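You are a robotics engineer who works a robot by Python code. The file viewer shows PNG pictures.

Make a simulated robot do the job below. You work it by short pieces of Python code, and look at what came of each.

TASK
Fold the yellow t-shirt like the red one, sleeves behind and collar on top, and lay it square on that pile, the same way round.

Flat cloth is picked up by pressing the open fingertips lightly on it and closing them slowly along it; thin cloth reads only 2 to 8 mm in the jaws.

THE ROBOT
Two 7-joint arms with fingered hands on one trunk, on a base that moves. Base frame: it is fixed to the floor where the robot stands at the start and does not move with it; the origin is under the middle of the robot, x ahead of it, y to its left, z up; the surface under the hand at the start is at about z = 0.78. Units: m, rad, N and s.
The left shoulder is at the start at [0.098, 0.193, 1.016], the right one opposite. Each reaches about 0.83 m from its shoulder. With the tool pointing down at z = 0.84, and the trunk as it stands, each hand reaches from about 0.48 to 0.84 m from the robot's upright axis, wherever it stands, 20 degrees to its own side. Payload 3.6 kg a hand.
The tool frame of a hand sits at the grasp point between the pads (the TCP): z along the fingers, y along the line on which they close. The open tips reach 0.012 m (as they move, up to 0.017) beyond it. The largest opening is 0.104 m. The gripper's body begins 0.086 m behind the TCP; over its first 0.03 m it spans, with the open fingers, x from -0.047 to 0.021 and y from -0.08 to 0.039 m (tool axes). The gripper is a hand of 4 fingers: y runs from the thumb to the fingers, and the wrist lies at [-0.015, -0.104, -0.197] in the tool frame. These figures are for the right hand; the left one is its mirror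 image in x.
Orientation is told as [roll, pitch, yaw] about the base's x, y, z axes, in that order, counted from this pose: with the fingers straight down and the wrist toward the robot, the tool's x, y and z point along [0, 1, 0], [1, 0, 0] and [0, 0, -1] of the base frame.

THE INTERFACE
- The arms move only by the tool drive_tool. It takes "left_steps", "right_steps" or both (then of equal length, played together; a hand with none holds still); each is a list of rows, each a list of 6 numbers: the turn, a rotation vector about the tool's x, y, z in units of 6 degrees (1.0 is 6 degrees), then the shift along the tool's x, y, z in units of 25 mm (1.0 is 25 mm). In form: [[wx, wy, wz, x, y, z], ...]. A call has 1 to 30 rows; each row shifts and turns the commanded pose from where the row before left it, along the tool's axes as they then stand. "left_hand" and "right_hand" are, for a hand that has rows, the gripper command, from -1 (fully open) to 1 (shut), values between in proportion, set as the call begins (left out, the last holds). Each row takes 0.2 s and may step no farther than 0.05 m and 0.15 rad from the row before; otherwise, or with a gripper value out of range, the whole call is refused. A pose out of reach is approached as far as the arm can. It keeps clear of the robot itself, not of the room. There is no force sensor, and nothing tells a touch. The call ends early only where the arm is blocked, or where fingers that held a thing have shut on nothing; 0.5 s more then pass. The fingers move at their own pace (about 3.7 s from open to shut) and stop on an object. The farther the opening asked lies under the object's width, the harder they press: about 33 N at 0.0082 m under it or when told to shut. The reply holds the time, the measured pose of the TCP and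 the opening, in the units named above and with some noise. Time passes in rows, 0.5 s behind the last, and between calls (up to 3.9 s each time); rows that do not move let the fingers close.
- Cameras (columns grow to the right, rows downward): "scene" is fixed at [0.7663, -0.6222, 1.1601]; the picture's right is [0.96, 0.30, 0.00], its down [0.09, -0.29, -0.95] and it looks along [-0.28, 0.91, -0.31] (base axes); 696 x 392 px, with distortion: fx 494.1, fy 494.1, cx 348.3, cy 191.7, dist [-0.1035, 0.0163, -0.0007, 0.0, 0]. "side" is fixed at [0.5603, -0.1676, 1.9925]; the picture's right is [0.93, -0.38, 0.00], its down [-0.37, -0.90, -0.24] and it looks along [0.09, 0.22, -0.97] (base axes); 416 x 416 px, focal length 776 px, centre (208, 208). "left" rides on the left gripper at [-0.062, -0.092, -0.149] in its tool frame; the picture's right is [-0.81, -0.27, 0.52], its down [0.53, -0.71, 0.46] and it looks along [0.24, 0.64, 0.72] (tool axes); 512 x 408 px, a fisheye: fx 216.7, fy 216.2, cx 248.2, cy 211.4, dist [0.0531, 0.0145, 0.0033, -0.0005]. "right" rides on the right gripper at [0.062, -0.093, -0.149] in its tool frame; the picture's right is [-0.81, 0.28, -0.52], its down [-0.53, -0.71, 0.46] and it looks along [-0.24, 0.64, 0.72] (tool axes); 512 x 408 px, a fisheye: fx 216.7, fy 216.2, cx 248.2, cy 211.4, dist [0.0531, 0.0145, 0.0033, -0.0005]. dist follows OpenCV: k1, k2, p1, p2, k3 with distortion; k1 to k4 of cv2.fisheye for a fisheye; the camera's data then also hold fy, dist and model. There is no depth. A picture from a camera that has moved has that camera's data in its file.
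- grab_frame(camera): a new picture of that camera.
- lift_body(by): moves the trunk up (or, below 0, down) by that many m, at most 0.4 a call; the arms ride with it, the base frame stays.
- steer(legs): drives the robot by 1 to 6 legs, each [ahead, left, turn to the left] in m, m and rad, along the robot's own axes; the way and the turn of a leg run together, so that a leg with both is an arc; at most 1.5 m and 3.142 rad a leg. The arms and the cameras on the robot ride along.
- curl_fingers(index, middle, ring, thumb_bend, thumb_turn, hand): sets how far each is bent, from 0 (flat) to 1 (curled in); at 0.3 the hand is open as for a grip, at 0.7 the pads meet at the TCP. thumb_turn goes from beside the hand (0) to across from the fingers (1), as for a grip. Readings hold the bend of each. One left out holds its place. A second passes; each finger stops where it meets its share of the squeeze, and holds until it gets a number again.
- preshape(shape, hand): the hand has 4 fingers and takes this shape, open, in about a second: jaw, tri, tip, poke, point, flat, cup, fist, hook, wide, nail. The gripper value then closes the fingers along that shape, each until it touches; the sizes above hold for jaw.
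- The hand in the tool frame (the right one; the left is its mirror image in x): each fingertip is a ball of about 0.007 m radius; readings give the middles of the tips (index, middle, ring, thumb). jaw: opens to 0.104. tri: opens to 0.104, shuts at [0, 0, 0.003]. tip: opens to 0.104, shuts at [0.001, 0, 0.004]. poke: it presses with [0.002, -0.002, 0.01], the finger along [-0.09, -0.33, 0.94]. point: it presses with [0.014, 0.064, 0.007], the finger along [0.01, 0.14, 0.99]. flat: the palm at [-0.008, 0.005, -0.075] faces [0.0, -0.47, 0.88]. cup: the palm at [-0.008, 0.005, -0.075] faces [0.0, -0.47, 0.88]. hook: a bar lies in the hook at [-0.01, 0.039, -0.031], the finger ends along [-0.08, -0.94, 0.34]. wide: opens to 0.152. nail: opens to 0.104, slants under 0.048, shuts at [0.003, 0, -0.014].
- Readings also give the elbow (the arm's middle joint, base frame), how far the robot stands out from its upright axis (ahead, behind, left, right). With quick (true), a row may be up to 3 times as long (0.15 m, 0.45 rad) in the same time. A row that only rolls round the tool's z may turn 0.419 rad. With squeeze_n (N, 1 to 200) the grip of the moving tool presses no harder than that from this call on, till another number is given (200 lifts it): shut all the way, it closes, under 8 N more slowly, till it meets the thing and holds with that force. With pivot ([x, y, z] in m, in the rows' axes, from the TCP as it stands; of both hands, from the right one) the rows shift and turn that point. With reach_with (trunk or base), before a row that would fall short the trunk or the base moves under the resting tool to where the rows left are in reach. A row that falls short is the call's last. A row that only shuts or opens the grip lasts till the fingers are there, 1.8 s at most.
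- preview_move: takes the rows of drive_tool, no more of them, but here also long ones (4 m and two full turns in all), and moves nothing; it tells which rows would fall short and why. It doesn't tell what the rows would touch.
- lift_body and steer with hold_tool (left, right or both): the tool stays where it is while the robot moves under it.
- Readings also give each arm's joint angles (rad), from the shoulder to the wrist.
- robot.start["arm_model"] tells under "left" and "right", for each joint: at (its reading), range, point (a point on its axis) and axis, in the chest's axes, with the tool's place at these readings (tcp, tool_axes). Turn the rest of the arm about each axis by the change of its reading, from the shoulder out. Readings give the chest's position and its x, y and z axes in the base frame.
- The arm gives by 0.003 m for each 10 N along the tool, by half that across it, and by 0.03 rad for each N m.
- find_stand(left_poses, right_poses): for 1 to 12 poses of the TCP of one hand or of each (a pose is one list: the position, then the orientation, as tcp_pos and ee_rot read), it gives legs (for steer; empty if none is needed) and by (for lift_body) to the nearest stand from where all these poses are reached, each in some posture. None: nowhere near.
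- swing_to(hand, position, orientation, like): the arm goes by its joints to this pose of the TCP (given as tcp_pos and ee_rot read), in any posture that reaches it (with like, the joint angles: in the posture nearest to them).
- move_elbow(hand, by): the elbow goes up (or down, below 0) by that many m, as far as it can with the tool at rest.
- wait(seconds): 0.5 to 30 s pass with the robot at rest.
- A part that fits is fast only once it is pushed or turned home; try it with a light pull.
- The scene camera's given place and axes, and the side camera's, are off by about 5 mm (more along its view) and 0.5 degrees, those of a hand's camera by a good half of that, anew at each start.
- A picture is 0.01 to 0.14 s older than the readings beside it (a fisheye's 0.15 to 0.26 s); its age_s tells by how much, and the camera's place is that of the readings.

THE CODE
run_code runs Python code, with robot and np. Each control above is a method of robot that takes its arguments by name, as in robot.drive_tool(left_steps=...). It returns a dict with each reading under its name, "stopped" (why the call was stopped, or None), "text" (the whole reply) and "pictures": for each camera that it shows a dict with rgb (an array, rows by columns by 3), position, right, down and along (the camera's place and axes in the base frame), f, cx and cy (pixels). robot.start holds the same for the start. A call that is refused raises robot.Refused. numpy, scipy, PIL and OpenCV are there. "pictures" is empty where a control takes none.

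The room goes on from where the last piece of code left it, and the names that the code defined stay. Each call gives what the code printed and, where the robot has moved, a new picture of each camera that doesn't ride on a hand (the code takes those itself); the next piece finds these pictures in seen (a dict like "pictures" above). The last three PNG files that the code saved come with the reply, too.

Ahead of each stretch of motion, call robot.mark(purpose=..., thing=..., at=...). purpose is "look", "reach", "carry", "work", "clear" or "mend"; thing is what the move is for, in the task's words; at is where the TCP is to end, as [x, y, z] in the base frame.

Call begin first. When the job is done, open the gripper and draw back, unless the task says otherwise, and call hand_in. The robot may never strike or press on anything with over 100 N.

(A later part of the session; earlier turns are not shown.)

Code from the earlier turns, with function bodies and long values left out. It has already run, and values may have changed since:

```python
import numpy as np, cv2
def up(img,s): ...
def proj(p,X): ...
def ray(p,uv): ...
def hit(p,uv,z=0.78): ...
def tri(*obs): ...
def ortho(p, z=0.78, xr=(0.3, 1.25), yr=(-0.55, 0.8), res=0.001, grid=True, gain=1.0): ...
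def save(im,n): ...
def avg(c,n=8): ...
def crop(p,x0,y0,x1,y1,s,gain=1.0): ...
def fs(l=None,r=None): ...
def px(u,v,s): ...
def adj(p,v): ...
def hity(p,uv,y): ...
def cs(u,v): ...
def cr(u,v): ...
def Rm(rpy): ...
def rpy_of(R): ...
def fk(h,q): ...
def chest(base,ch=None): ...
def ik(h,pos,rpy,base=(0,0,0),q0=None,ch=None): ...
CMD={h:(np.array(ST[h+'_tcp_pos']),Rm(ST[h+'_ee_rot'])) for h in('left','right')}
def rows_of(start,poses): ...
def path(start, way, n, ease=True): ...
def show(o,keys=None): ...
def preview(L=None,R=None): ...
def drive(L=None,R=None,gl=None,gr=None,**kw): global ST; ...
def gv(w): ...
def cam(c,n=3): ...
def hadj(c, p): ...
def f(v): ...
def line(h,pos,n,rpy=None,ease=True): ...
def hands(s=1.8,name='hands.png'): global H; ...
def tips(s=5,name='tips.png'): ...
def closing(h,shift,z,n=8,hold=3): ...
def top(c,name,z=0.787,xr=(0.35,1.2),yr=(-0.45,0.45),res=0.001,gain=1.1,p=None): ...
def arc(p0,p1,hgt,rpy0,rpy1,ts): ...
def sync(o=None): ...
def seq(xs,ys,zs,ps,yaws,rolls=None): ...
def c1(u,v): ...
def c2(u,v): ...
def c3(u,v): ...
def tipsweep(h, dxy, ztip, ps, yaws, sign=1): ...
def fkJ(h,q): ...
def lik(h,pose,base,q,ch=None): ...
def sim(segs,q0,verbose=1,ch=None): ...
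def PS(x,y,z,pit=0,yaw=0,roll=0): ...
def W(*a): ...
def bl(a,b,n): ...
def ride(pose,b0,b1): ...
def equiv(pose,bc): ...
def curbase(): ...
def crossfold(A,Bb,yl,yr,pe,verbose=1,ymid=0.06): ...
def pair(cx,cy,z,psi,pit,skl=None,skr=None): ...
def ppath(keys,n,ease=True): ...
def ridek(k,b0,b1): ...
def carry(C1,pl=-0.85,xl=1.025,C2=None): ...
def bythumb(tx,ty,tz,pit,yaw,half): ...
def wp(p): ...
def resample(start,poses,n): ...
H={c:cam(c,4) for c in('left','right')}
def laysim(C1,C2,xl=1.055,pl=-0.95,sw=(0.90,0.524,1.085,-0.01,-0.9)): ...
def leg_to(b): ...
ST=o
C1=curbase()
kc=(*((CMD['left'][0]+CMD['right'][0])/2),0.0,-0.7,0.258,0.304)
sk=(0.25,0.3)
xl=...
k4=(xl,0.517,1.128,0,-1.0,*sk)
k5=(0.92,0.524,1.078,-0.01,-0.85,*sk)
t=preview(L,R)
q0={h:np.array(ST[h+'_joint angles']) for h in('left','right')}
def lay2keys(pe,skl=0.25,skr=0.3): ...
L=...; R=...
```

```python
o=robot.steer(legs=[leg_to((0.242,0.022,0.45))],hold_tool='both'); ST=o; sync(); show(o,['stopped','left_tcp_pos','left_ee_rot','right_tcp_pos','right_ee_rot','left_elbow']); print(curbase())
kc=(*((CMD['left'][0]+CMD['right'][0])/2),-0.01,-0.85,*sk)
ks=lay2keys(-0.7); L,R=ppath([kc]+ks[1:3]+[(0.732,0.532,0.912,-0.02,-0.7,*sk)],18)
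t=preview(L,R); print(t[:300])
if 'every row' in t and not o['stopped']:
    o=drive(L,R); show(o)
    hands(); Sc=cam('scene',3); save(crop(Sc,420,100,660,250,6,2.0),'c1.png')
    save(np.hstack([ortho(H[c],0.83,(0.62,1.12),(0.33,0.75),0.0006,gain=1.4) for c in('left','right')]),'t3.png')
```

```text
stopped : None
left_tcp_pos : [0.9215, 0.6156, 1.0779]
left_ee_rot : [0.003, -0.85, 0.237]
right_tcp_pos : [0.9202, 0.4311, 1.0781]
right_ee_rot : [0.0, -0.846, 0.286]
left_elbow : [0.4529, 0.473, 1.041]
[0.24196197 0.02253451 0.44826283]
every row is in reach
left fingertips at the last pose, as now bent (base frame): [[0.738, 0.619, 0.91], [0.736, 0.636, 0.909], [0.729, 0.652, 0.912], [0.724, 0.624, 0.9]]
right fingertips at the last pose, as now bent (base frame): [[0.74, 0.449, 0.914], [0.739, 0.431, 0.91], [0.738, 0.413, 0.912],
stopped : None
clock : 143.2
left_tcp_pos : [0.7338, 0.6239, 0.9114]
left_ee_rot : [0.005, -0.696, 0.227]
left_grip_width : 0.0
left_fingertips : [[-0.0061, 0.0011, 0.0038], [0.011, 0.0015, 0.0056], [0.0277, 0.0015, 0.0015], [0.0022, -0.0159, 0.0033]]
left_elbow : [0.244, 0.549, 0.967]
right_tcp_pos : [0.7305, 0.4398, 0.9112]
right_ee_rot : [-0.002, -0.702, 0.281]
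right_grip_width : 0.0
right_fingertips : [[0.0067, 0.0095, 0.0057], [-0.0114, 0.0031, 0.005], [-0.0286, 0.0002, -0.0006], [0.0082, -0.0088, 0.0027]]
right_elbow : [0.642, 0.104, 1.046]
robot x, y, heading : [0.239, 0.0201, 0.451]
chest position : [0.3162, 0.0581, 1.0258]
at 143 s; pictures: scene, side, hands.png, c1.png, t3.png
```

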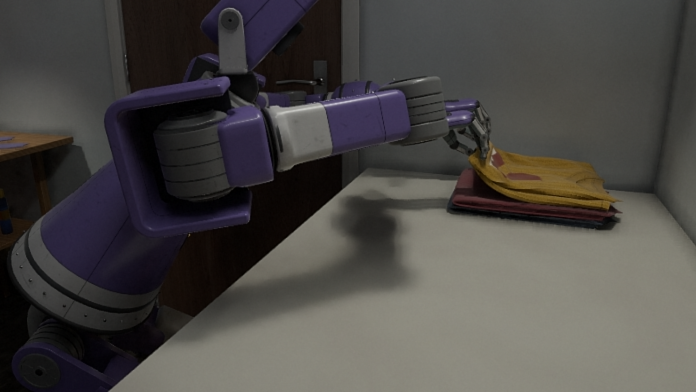

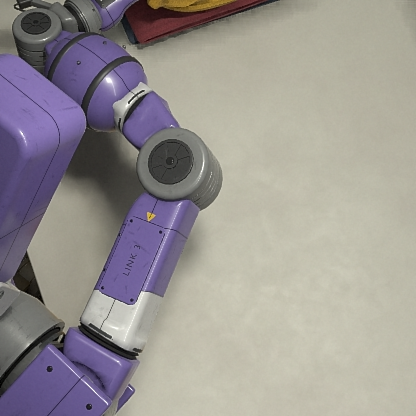

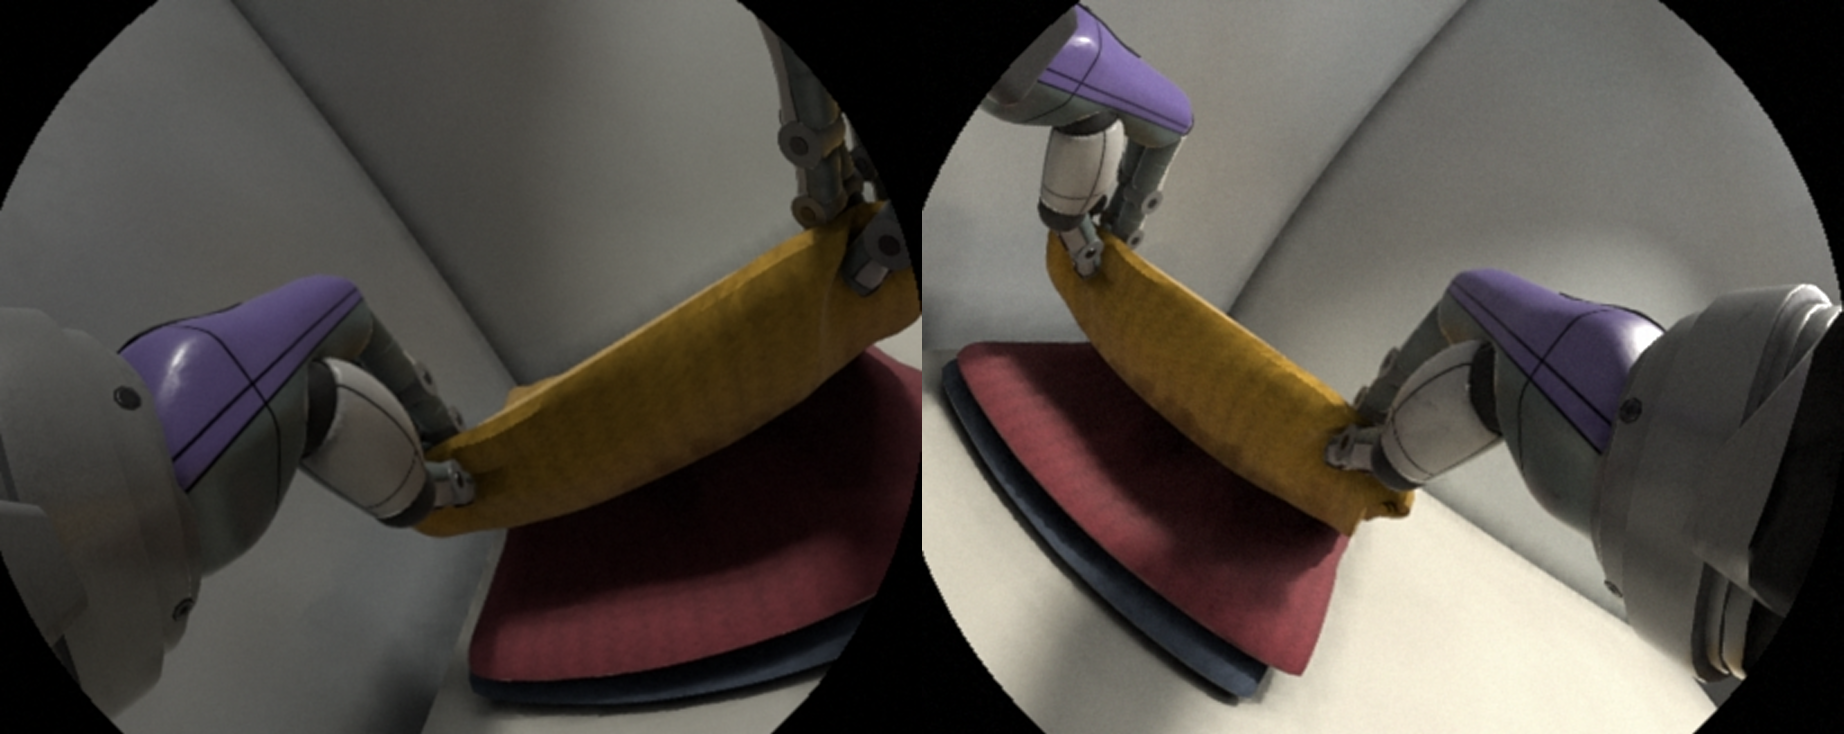

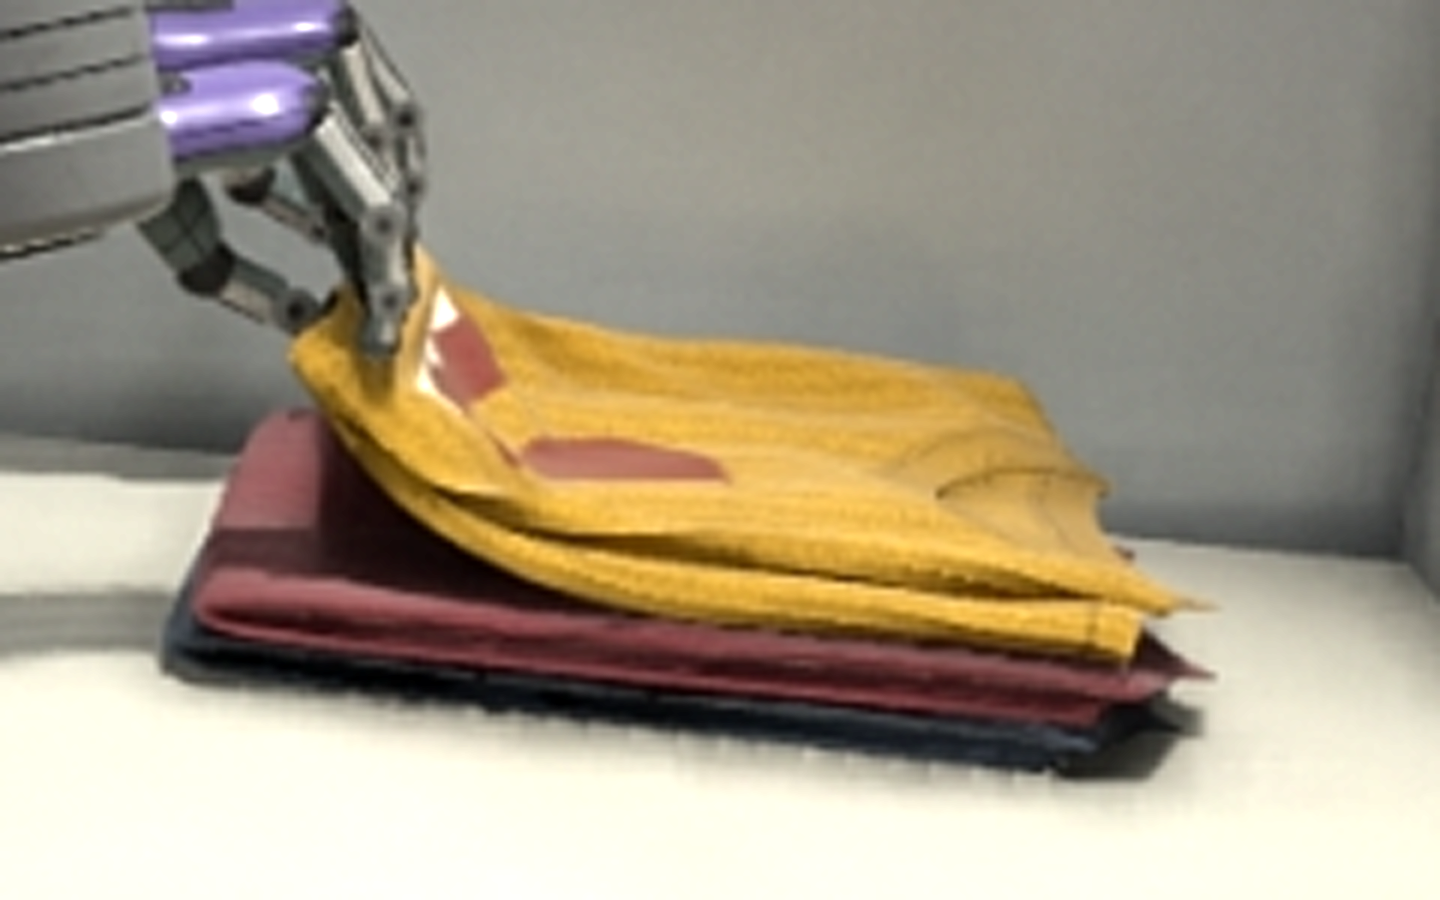

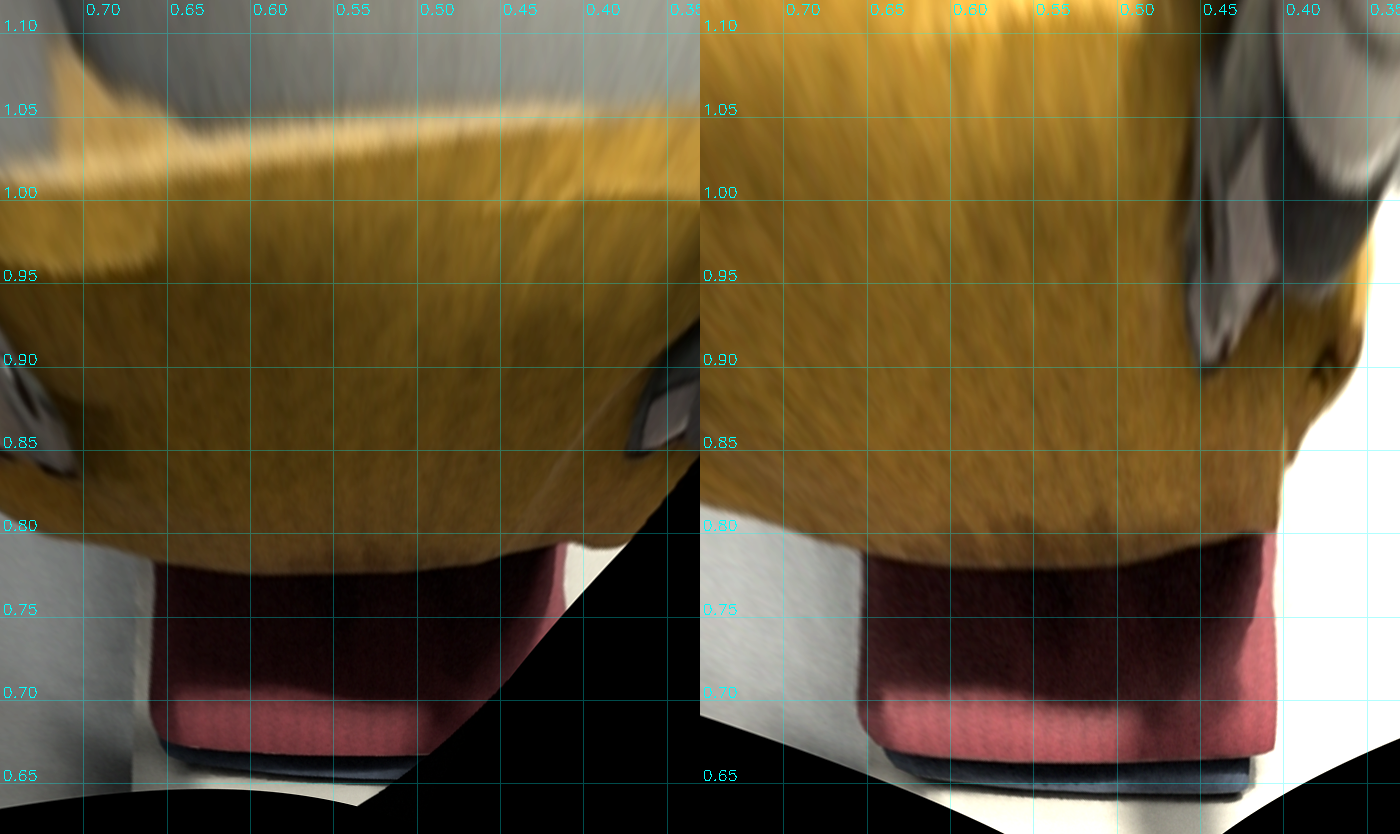

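```python
print(CMD)
Sc=cam('scene')
save(crop(Sc,400,80,680,260,5,1.8),'a.png')
```

```text
{'left': (array([0.7338439 , 0.62418282, 0.912     ]), array([[-2.27977524e-01,  7.44701135e-01,  6.27253113e-01],
       [ 9.73666395e-01,  1.74366828e-01,  1.46867153e-01],
       [ 1.38777878e-17,  6.44217687e-01, -7.64842187e-01]])), 'right': (array([0.7301561 , 0.43981718, 0.912     ]), array([[-0.27635565,  0.73505574,  0.61912891],
       [ 0.96105544,  0.21136846,  0.1780332 ],
       [ 0.        ,  0.64421769, -0.76484219]]))}
at 143 s; pictures: a.png
```

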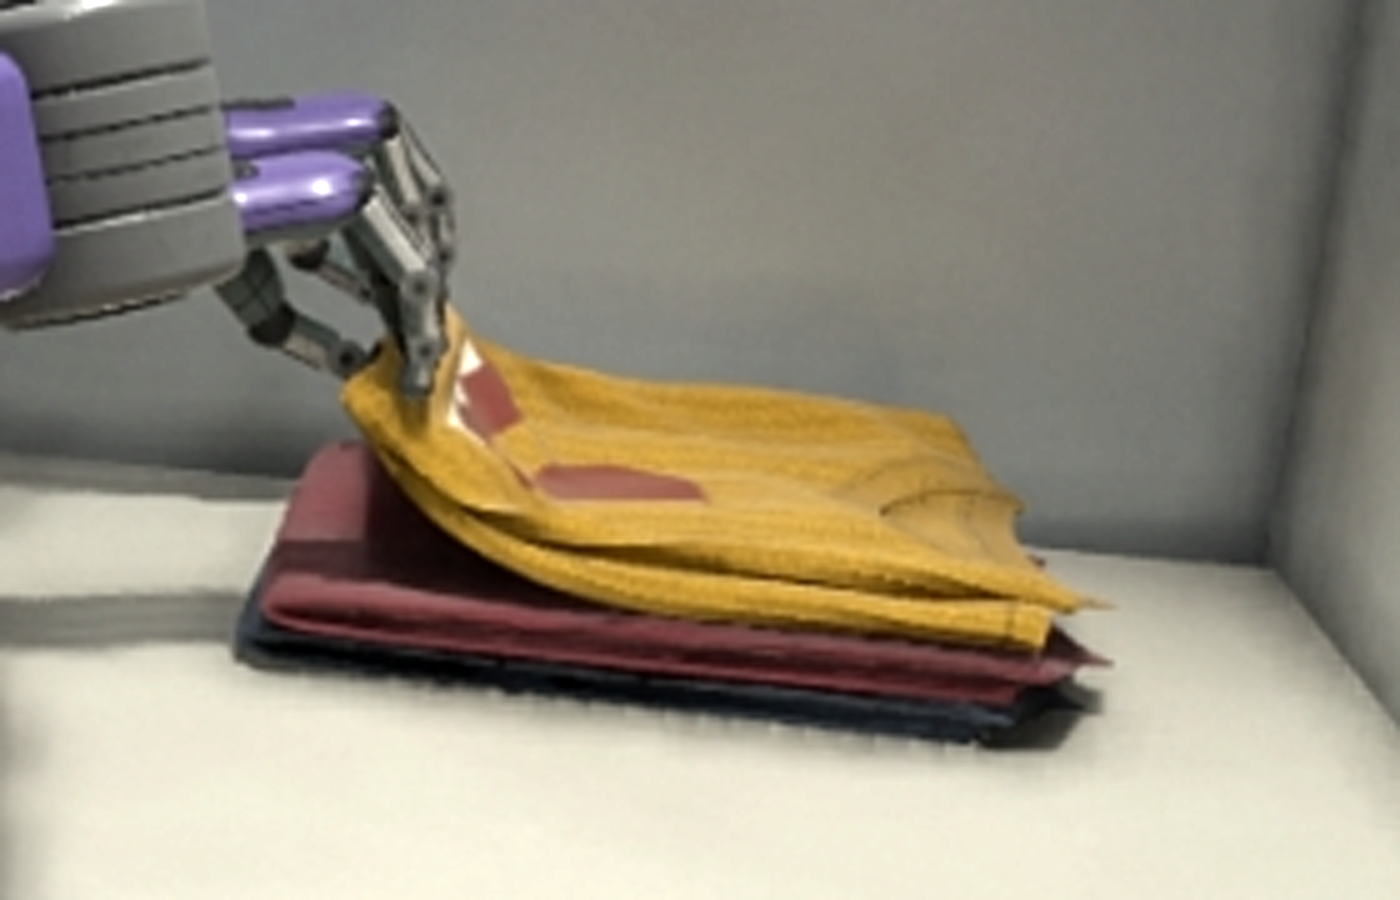

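```python
sk=(0.25,0.3)
keys=[(0.732,0.532,0.912,-0.02,-0.7,*sk),(0.714,0.533,0.88,-0.02,-0.7,*sk),(0.703,0.533,0.848,-0.02,-0.7,*sk)]
L,R=ppath(keys,7)
t=preview(L,R); print(t)
if 'every row' in t:
    robot.mark(purpose='carry',thing='yellow t-shirt onto the pile',at=[0.703,0.533,0.848])
    o=drive(L,R); show(o)
    Sc=cam('scene')
    save(crop(Sc,400,80,680,260,5,1.8),'a.png')
    hands()
```

```text
every row is in reach
left fingertips at the last pose, as now bent (base frame): [[0.709, 0.62, 0.845], [0.707, 0.637, 0.845], [0.699, 0.653, 0.848], [0.694, 0.625, 0.835]]
right fingertips at the last pose, as now bent (base frame): [[0.711, 0.45, 0.85], [0.71, 0.432, 0.846], [0.709, 0.414, 0.848], [0.694, 0.447, 0.84]]
stopped : None
clock : 145.2
left_tcp_pos : [0.704, 0.6245, 0.8486]
left_ee_rot : [0.005, -0.698, 0.227]
left_grip_width : 0.0
left_fingertips : [[-0.0061, 0.0011, 0.0038], [0.011, 0.0015, 0.0056], [0.0278, 0.0032, 0.0009], [0.002, -0.0161, 0.0031]]
left_elbow : [0.215, 0.543, 0.949]
right_tcp_pos : [0.7014, 0.4407, 0.8484]
right_ee_rot : [-0.002, -0.703, 0.281]
right_grip_width : 0.0
right_fingertips : [[0.0067, 0.0095, 0.0057], [-0.0114, 0.0031, 0.005], [-0.0286, 0.0002, -0.0006], [0.0083, -0.0104, 0.0035]]
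right_elbow : [0.63, 0.116, 0.998]
robot x, y, heading : [0.239, 0.0201, 0.451]
chest position : [0.3154, 0.0577, 1.0287]
at 148 s; pictures: scene, side, a.png, hands.png
```

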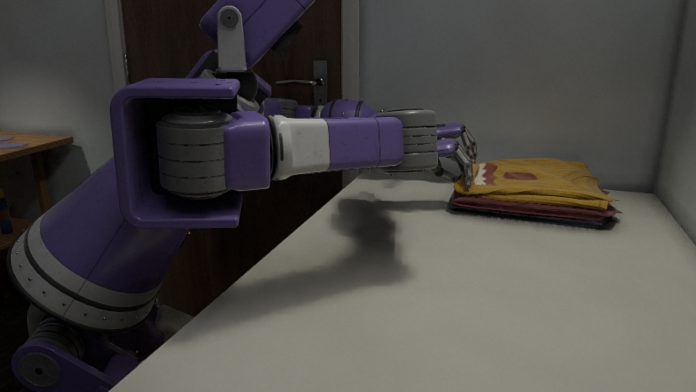

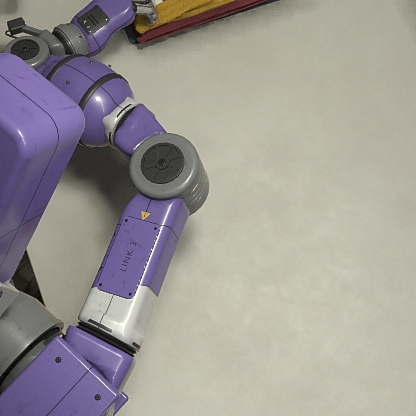

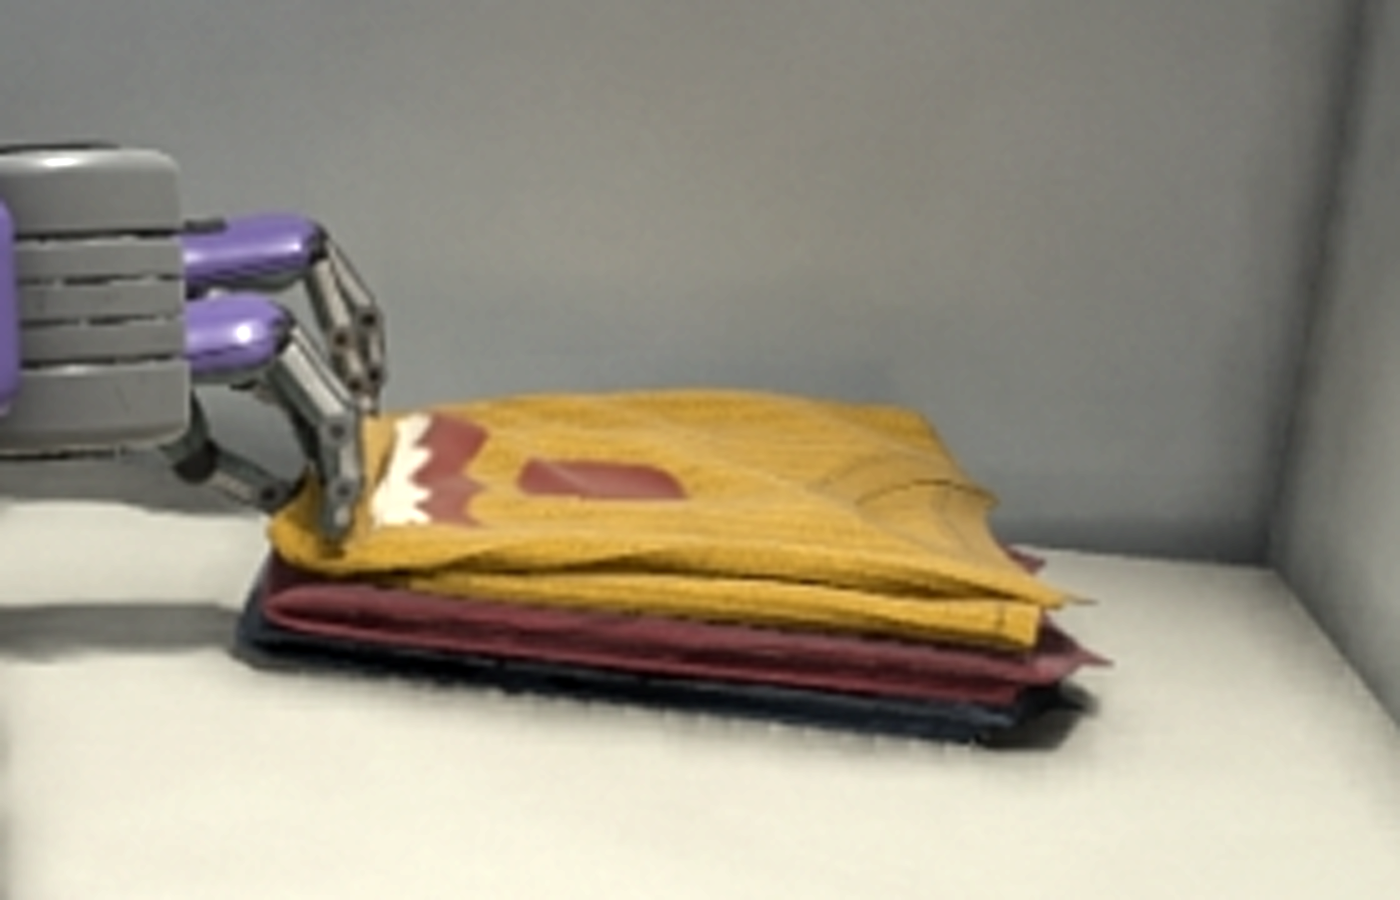

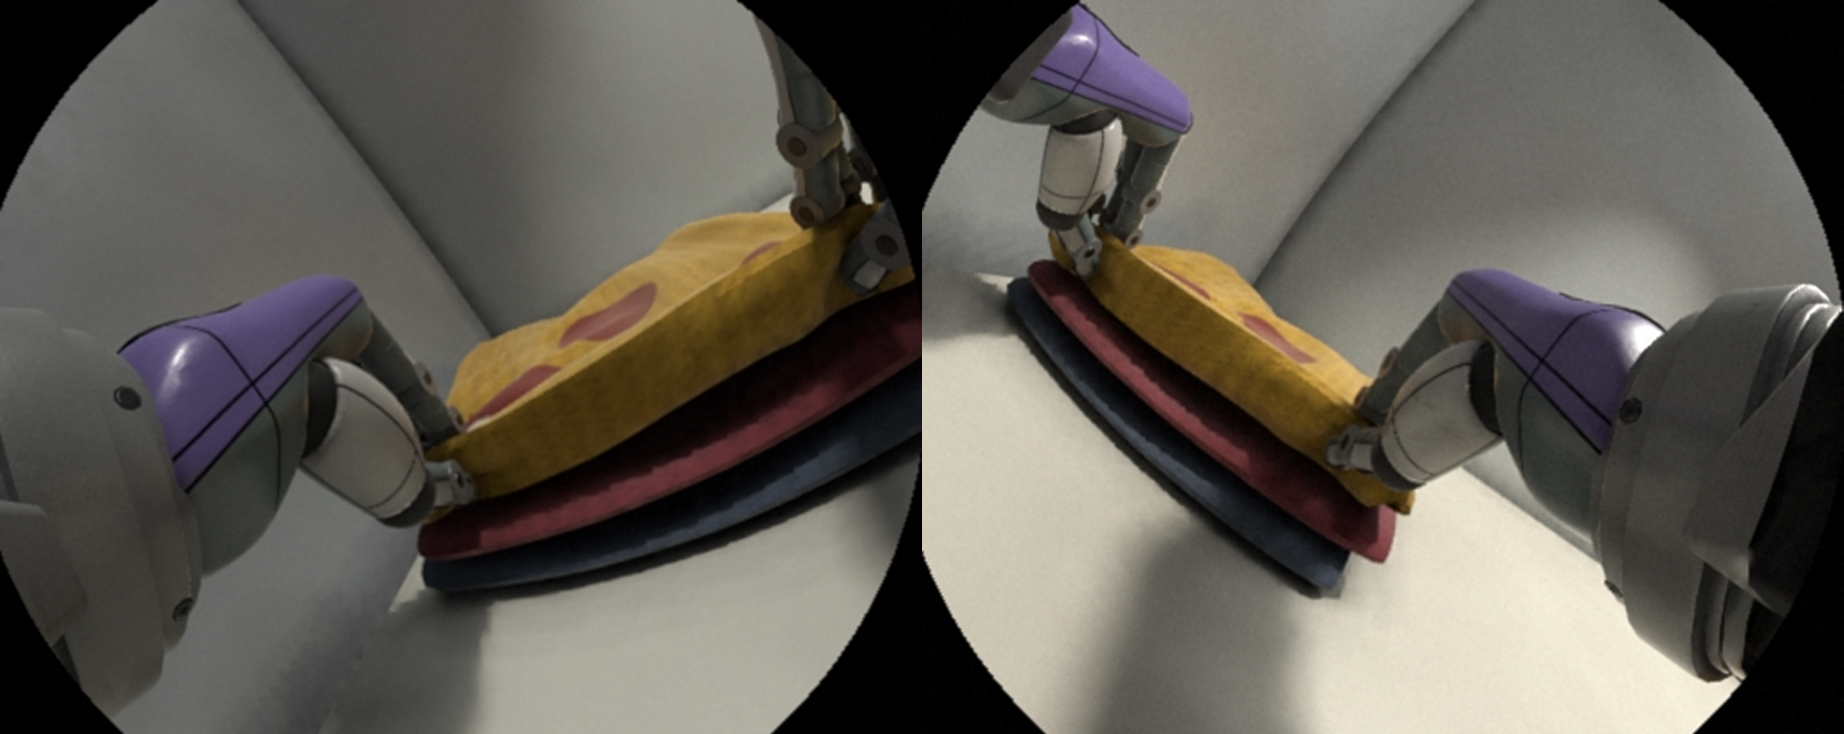

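```python
print({k:ST[k] for k in ('clock','left_tcp_pos','right_tcp_pos','left_ee_rot','right_ee_rot')})
print(CMD['left'][0],CMD['right'][0])
Sc=cam('scene'); hands()
print(H['left']['position'],H['right']['position'])
save(crop(Sc,400,80,680,260,5,1.8),'a.png')
k0=(0.703,0.533,0.848,-0.02,-0.7,*sk)
keys=[k0,(0.685,0.533,0.853,-0.02,-0.66,*sk),(0.66,0.533,0.866,-0.02,-0.58,*sk),(0.635,0.533,0.90,-0.02,-0.45,*sk)]
L,R=ppath(keys,8)
print(preview(L,R))
q0={'left':np.array(ST['left_joints']) if 'left_joints' in ST else None}
print([k for k in ST.keys()])
print(ST['text'])
```

```text
{'clock': 145.2, 'left_tcp_pos': [0.704, 0.6245, 0.8486], 'right_tcp_pos': [0.7014, 0.4407, 0.8484], 'left_ee_rot': [0.005, -0.698, 0.227], 'right_ee_rot': [-0.002, -0.703, 0.281]}
[0.7048439  0.62518282 0.848     ] [0.7011561  0.44081718 0.848     ]
[0.56042269 0.52998742 0.90442417] [0.52182625 0.45096541 0.90230623]
every row is in reach
left fingertips at the last pose, as now bent (base frame): [[0.64, 0.62, 0.897], [0.638, 0.637, 0.895], [0.632, 0.653, 0.9], [0.623, 0.624, 0.89]]
right fingertips at the last pose, as now bent (base frame): [[0.643, 0.45, 0.899], [0.641, 0.432, 0.896], [0.641, 0.414, 0.9], [0.624, 0.446, 0.893]]
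['stopped', 'text', 'clock', 'left_tcp_pos', 'left_ee_rot', 'left_grip_width', 'left_shape', 'left_bend', 'left_fingertips', 'left_joint angles', 'left_elbow', 'right_tcp_pos', 'right_ee_rot', 'right_grip_width', 'right_shape', 'right_bend', 'right_fingertips', 'right_joint angles', 'right_elbow', "left joints allow a turn about the tool's z of", "right joints allow a turn about the tool's z of", 'trunk travel left (down, up)', 'robot x, y, heading', 'stands out', 'chest position', 'chest axes', 'pictures']
clock: 145.2
left_tcp_pos: [0.704, 0.6245, 0.8486]
left_ee_rot: [0.005, -0.698, 0.227]
left_grip_width: 0.0
left_shape: jaw
left_bend: [0.71, 0.71, 0.71, 0.64, 1.0]
left_fingertips: [[-0.0061, 0.0011, 0.0038], [0.011, 0.0015, 0.0056], [0.0278, 0.0032, 0.0009], [0.002, -0.0161, 0.0031]]
left_joint angles: [1.499, 1.244, -0.941, 1.688, 0.677, -0.248, 0.693]
left_elbow: [0.215, 0.543, 0.949]
right_tcp_pos: [0.7014, 0.4407, 0.8484]
right_ee_rot: [-0.002, -0.703, 0.281]
right_grip_width: 0.0
right_shape: jaw
right_bend: [0.63, 0.71, 0.72, 0.69, 0.98]
right_fingertips: [[0.0067, 0.0095, 0.0057], [-0.0114, 0.0031, 0.005], [-0.0286, 0.0002, -0.0006], [0.0083, -0.0104, 0.0035]]
right_joint angles: [2.178, -0.264, -1.813, 1.414, -2.855, 1.784, -1.276]
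right_elbow: [0.63, 0.116, 0.998]
left joints allow a turn about the tool's z of: [0.0, -0.873]
right joints allow a turn about the tool's z of: [0.349, -1.745]
trunk travel left (down, up): [-0.244, 0.292]
robot x, y, heading: [0.239, 0.0201, 0.451]
stands out: [0.7, 0.29, 0.55, 0.26]
chest position: [0.3154, 0.0577, 1.0287]
chest axes: [[0.7192, 0.346, -0.6026], [-0.4334, 0.9012, 0.0001], [0.5431, 0.2611, 0.7981]]
at 157 s; pictures: scene, side, hands.png, a.png
```

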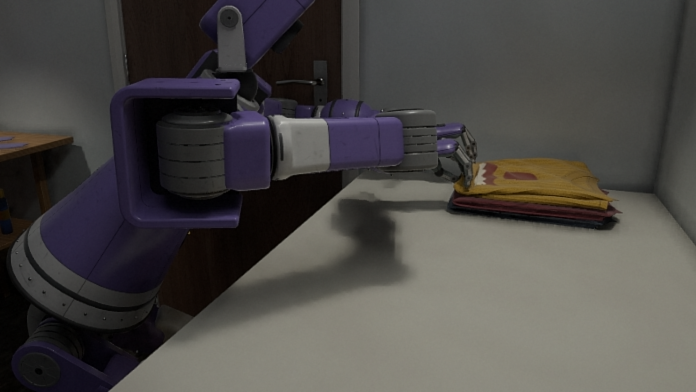

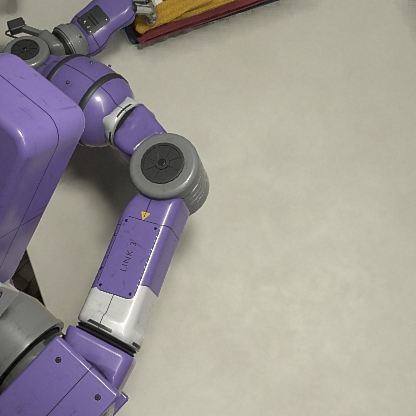

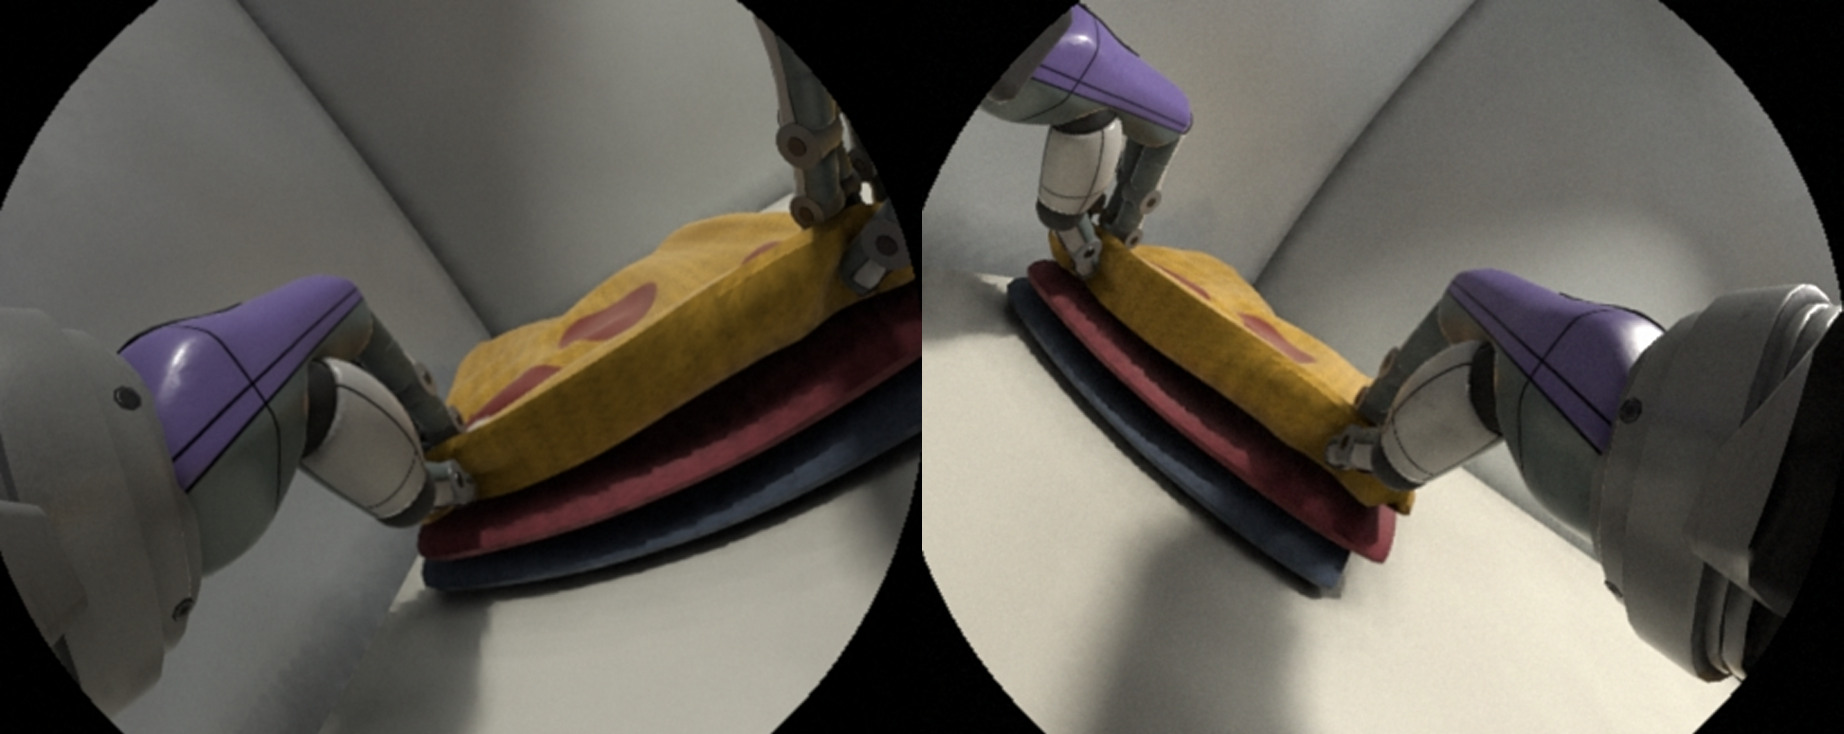

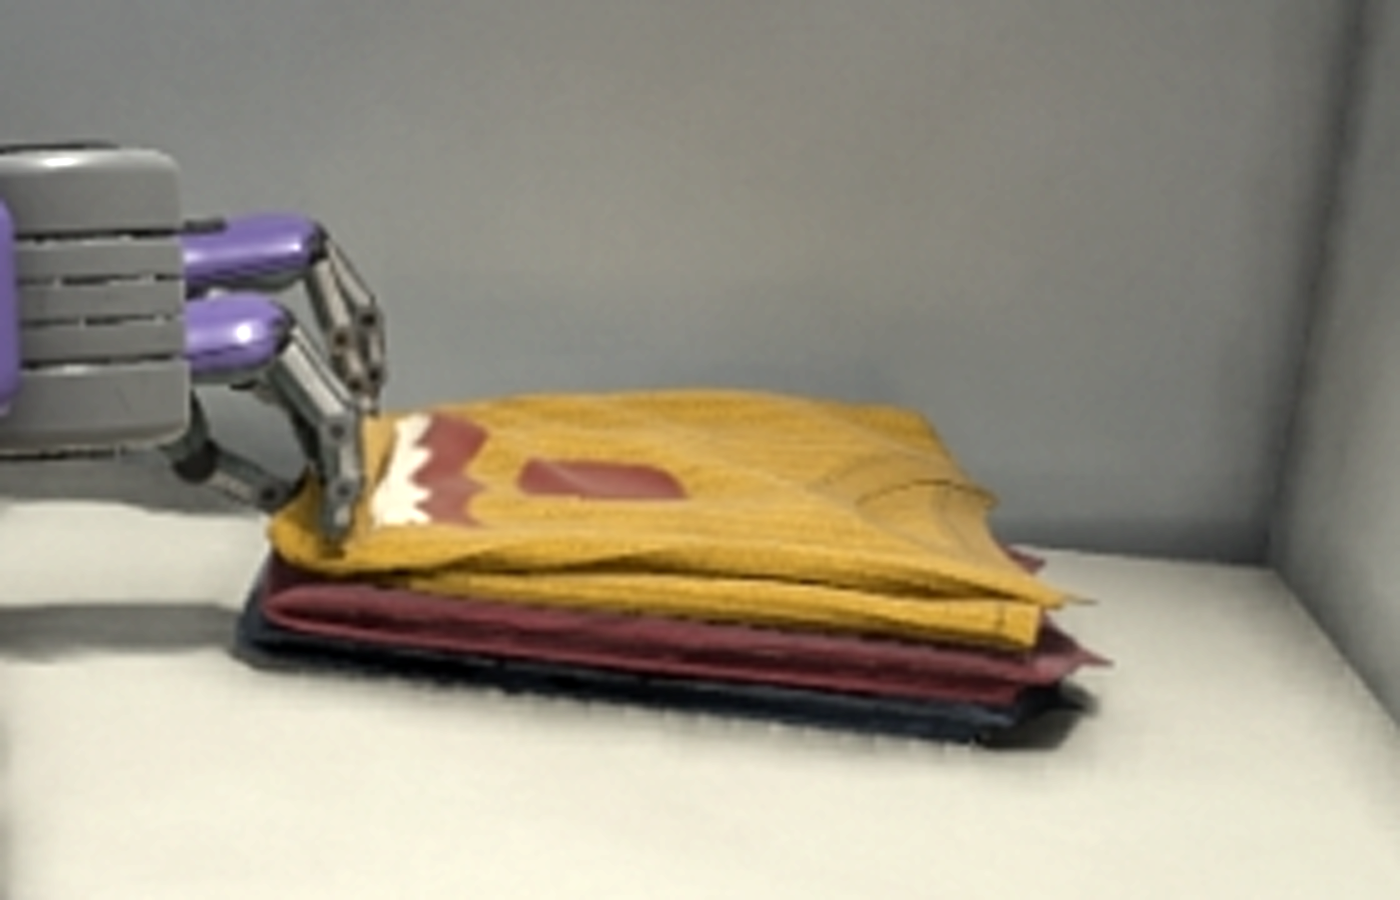

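```python
k0=(0.703,0.533,0.848,-0.02,-0.7,*sk)
ks=[k0,k0,k0]+[(0.703-dx,0.533,0.848+dz,-0.02,-0.7,*sk) for dx,dz in [(0.0005,0.001),(0.001,0.0025),(0.002,0.004),(0.004,0.006),(0.007,0.008),(0.011,0.010),(0.015,0.012)]]
o_=[pair(*k) for k in ks]; L=[a for a,b in o_]; R=[b for a,b in o_]
t=preview(L,R); print(t)
if 'every row' in t:
    robot.mark(purpose='clear',thing='yellow t-shirt',at=[0.688,0.533,0.86])
    o=drive(L,R,gl=gv(0.055),gr=gv(0.055)); show(o)
    Sc=cam('scene')
    save(crop(Sc,400,80,680,260,5,1.8),'a.png')
    hands()
```

```text
every row is in reach
left fingertips at the last pose, as now bent (base frame): [[0.694, 0.62, 0.858], [0.692, 0.637, 0.857], [0.685, 0.653, 0.86], [0.679, 0.625, 0.847]]
right fingertips at the last pose, as now bent (base frame): [[0.696, 0.45, 0.862], [0.695, 0.432, 0.858], [0.694, 0.414, 0.86], [0.679, 0.447, 0.851]]
stopped : None
clock : 164.6
left_tcp_pos : [0.6894, 0.6247, 0.8603]
left_ee_rot : [0.003, -0.696, 0.229]
left_grip_width : 0.0551
left_fingertips : [[-0.0061, 0.0345, 0.0033], [0.0114, 0.0343, 0.0041], [0.0285, 0.0349, -0.0004], [0.0, -0.0355, 0.0031]]
left_elbow : [0.2, 0.543, 0.96]
right_tcp_pos : [0.6863, 0.4403, 0.8601]
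right_ee_rot : [0.0, -0.702, 0.279]
right_grip_width : 0.0562
right_fingertips : [[0.0063, 0.0343, 0.0039], [-0.0108, 0.0341, 0.0039], [-0.0283, 0.0353, 0.0], [0.0001, -0.0344, 0.0045]]
right_elbow : [0.627, 0.12, 1.005]
robot x, y, heading : [0.239, 0.0201, 0.451]
chest position : [0.3153, 0.0578, 1.0287]
at 165 s; pictures: scene, side, a.png, hands.png
```

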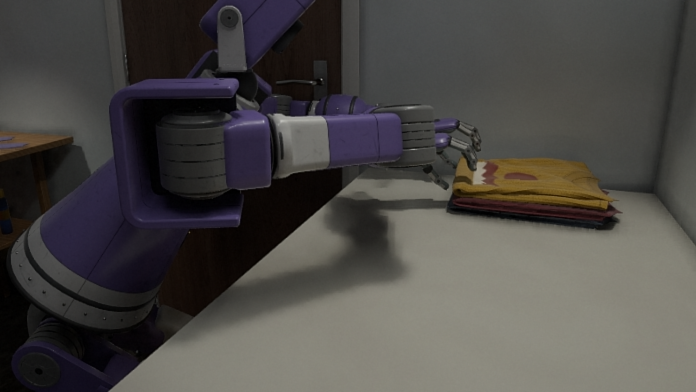

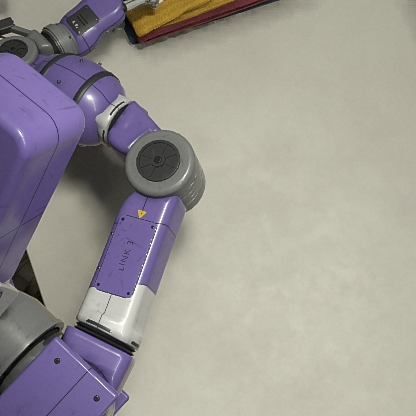

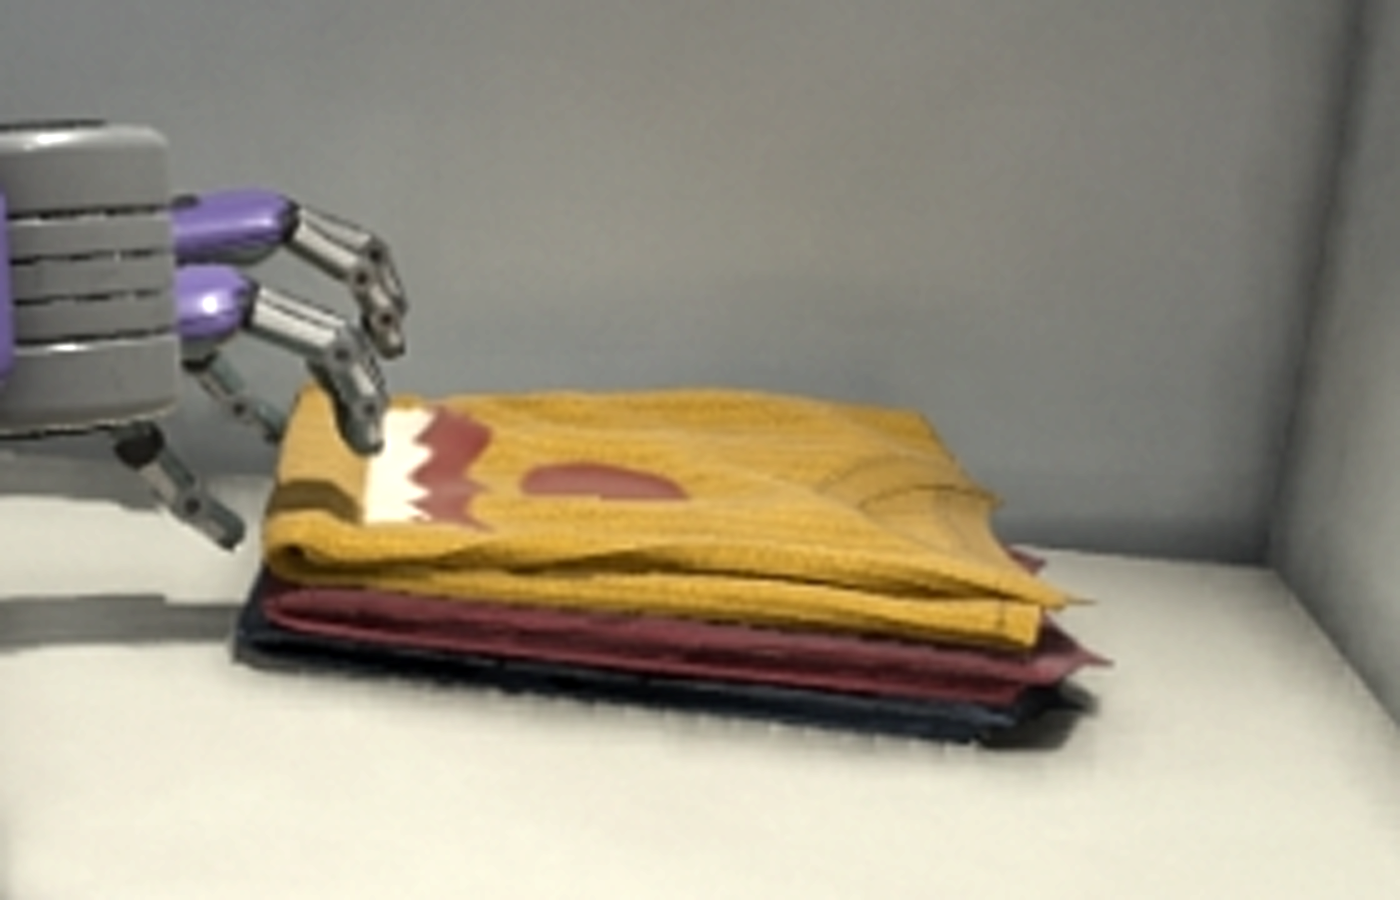

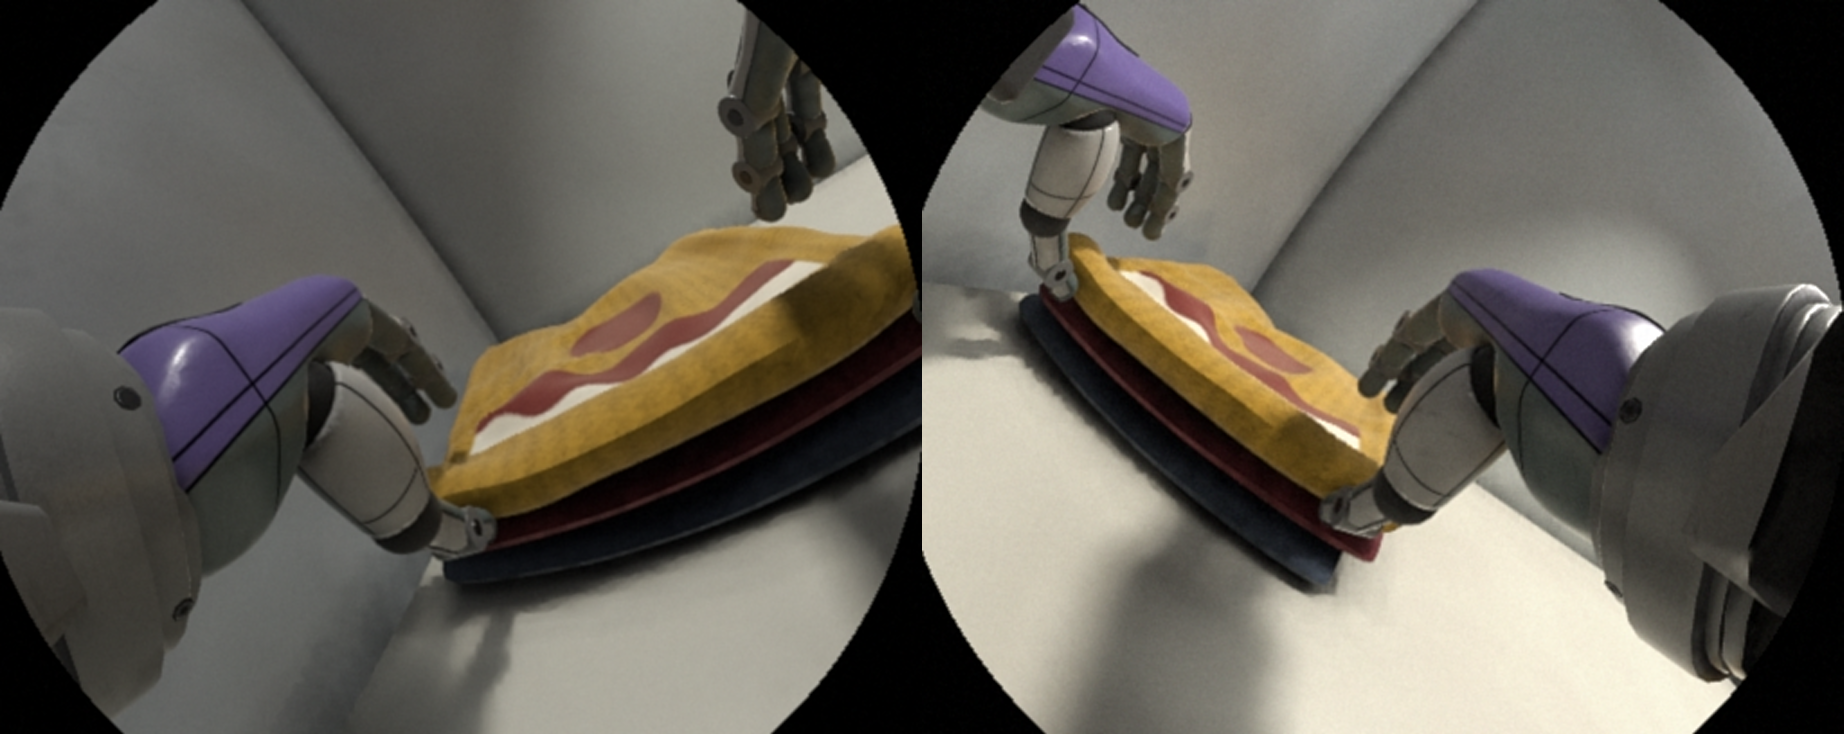

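```python
q0={'left':np.array(ST['left_joint angles']),'right':np.array(ST['right_joint angles'])}
b=curbase()
k0=(0.688,0.533,0.86,-0.02,-0.7,*sk)
for name,keys in {
 'A':[k0,(0.672,0.533,0.875,-0.02,-0.66,*sk),(0.655,0.525,0.93,-0.02,-0.5,*sk),(0.65,0.515,1.0,-0.02,-0.35,*sk)],
 'B':[k0,(0.672,0.531,0.875,-0.02,-0.66,*sk),(0.66,0.515,0.93,-0.02,-0.5,*sk),(0.66,0.49,1.02,-0.02,-0.3,*sk)],
 'C':[k0,(0.672,0.531,0.875,-0.02,-0.66,*sk),(0.665,0.52,0.93,-0.02,-0.5,*sk),(0.68,0.50,1.03,-0.02,-0.25,*sk)],
 }.items():
    L,R=ppath(keys,12)
    sim([(name,L,R,b)],q0)
    print(preview(L,R).split('\n')[0])
```

```text
A {'eL': 0.0, 'eR': 0.0, 'gap': 0.035, 'ymax': 0.663, 'zmin': 0.879} EL [0.23 0.55 1.01] ER [0.62 0.11 1.08] 
    qL [ 2.07  1.24 -0.95  1.69  1.38 -1.08  0.22] qR [ 2.42 -0.26 -1.32  1.4  -2.44  1.95 -1.6 ]
every row is in reach
B {'eL': 0.0, 'eR': 0.0, 'gap': 0.035, 'ymax': 0.662, 'zmin': 0.88} EL [0.26 0.55 1.02] ER [0.64 0.09 1.09] 
    qL [ 2.15  1.16 -0.94  1.68  1.34 -1.23  0.28] qR [ 2.45 -0.19 -1.27  1.46 -2.36  1.97 -1.63]
every row is in reach
C {'eL': 0.0, 'eR': 0.0, 'gap': 0.034, 'ymax': 0.662, 'zmin': 0.88} EL [0.29 0.55 1.03] ER [0.63 0.1  1.1 ] 
    qL [ 2.22  1.05 -0.97  1.52  1.34 -1.3   0.21] qR [ 2.47 -0.2  -1.24  1.32 -2.35  1.91 -1.72]
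every row is in reach
at 165 s; pictures: scene, side
```

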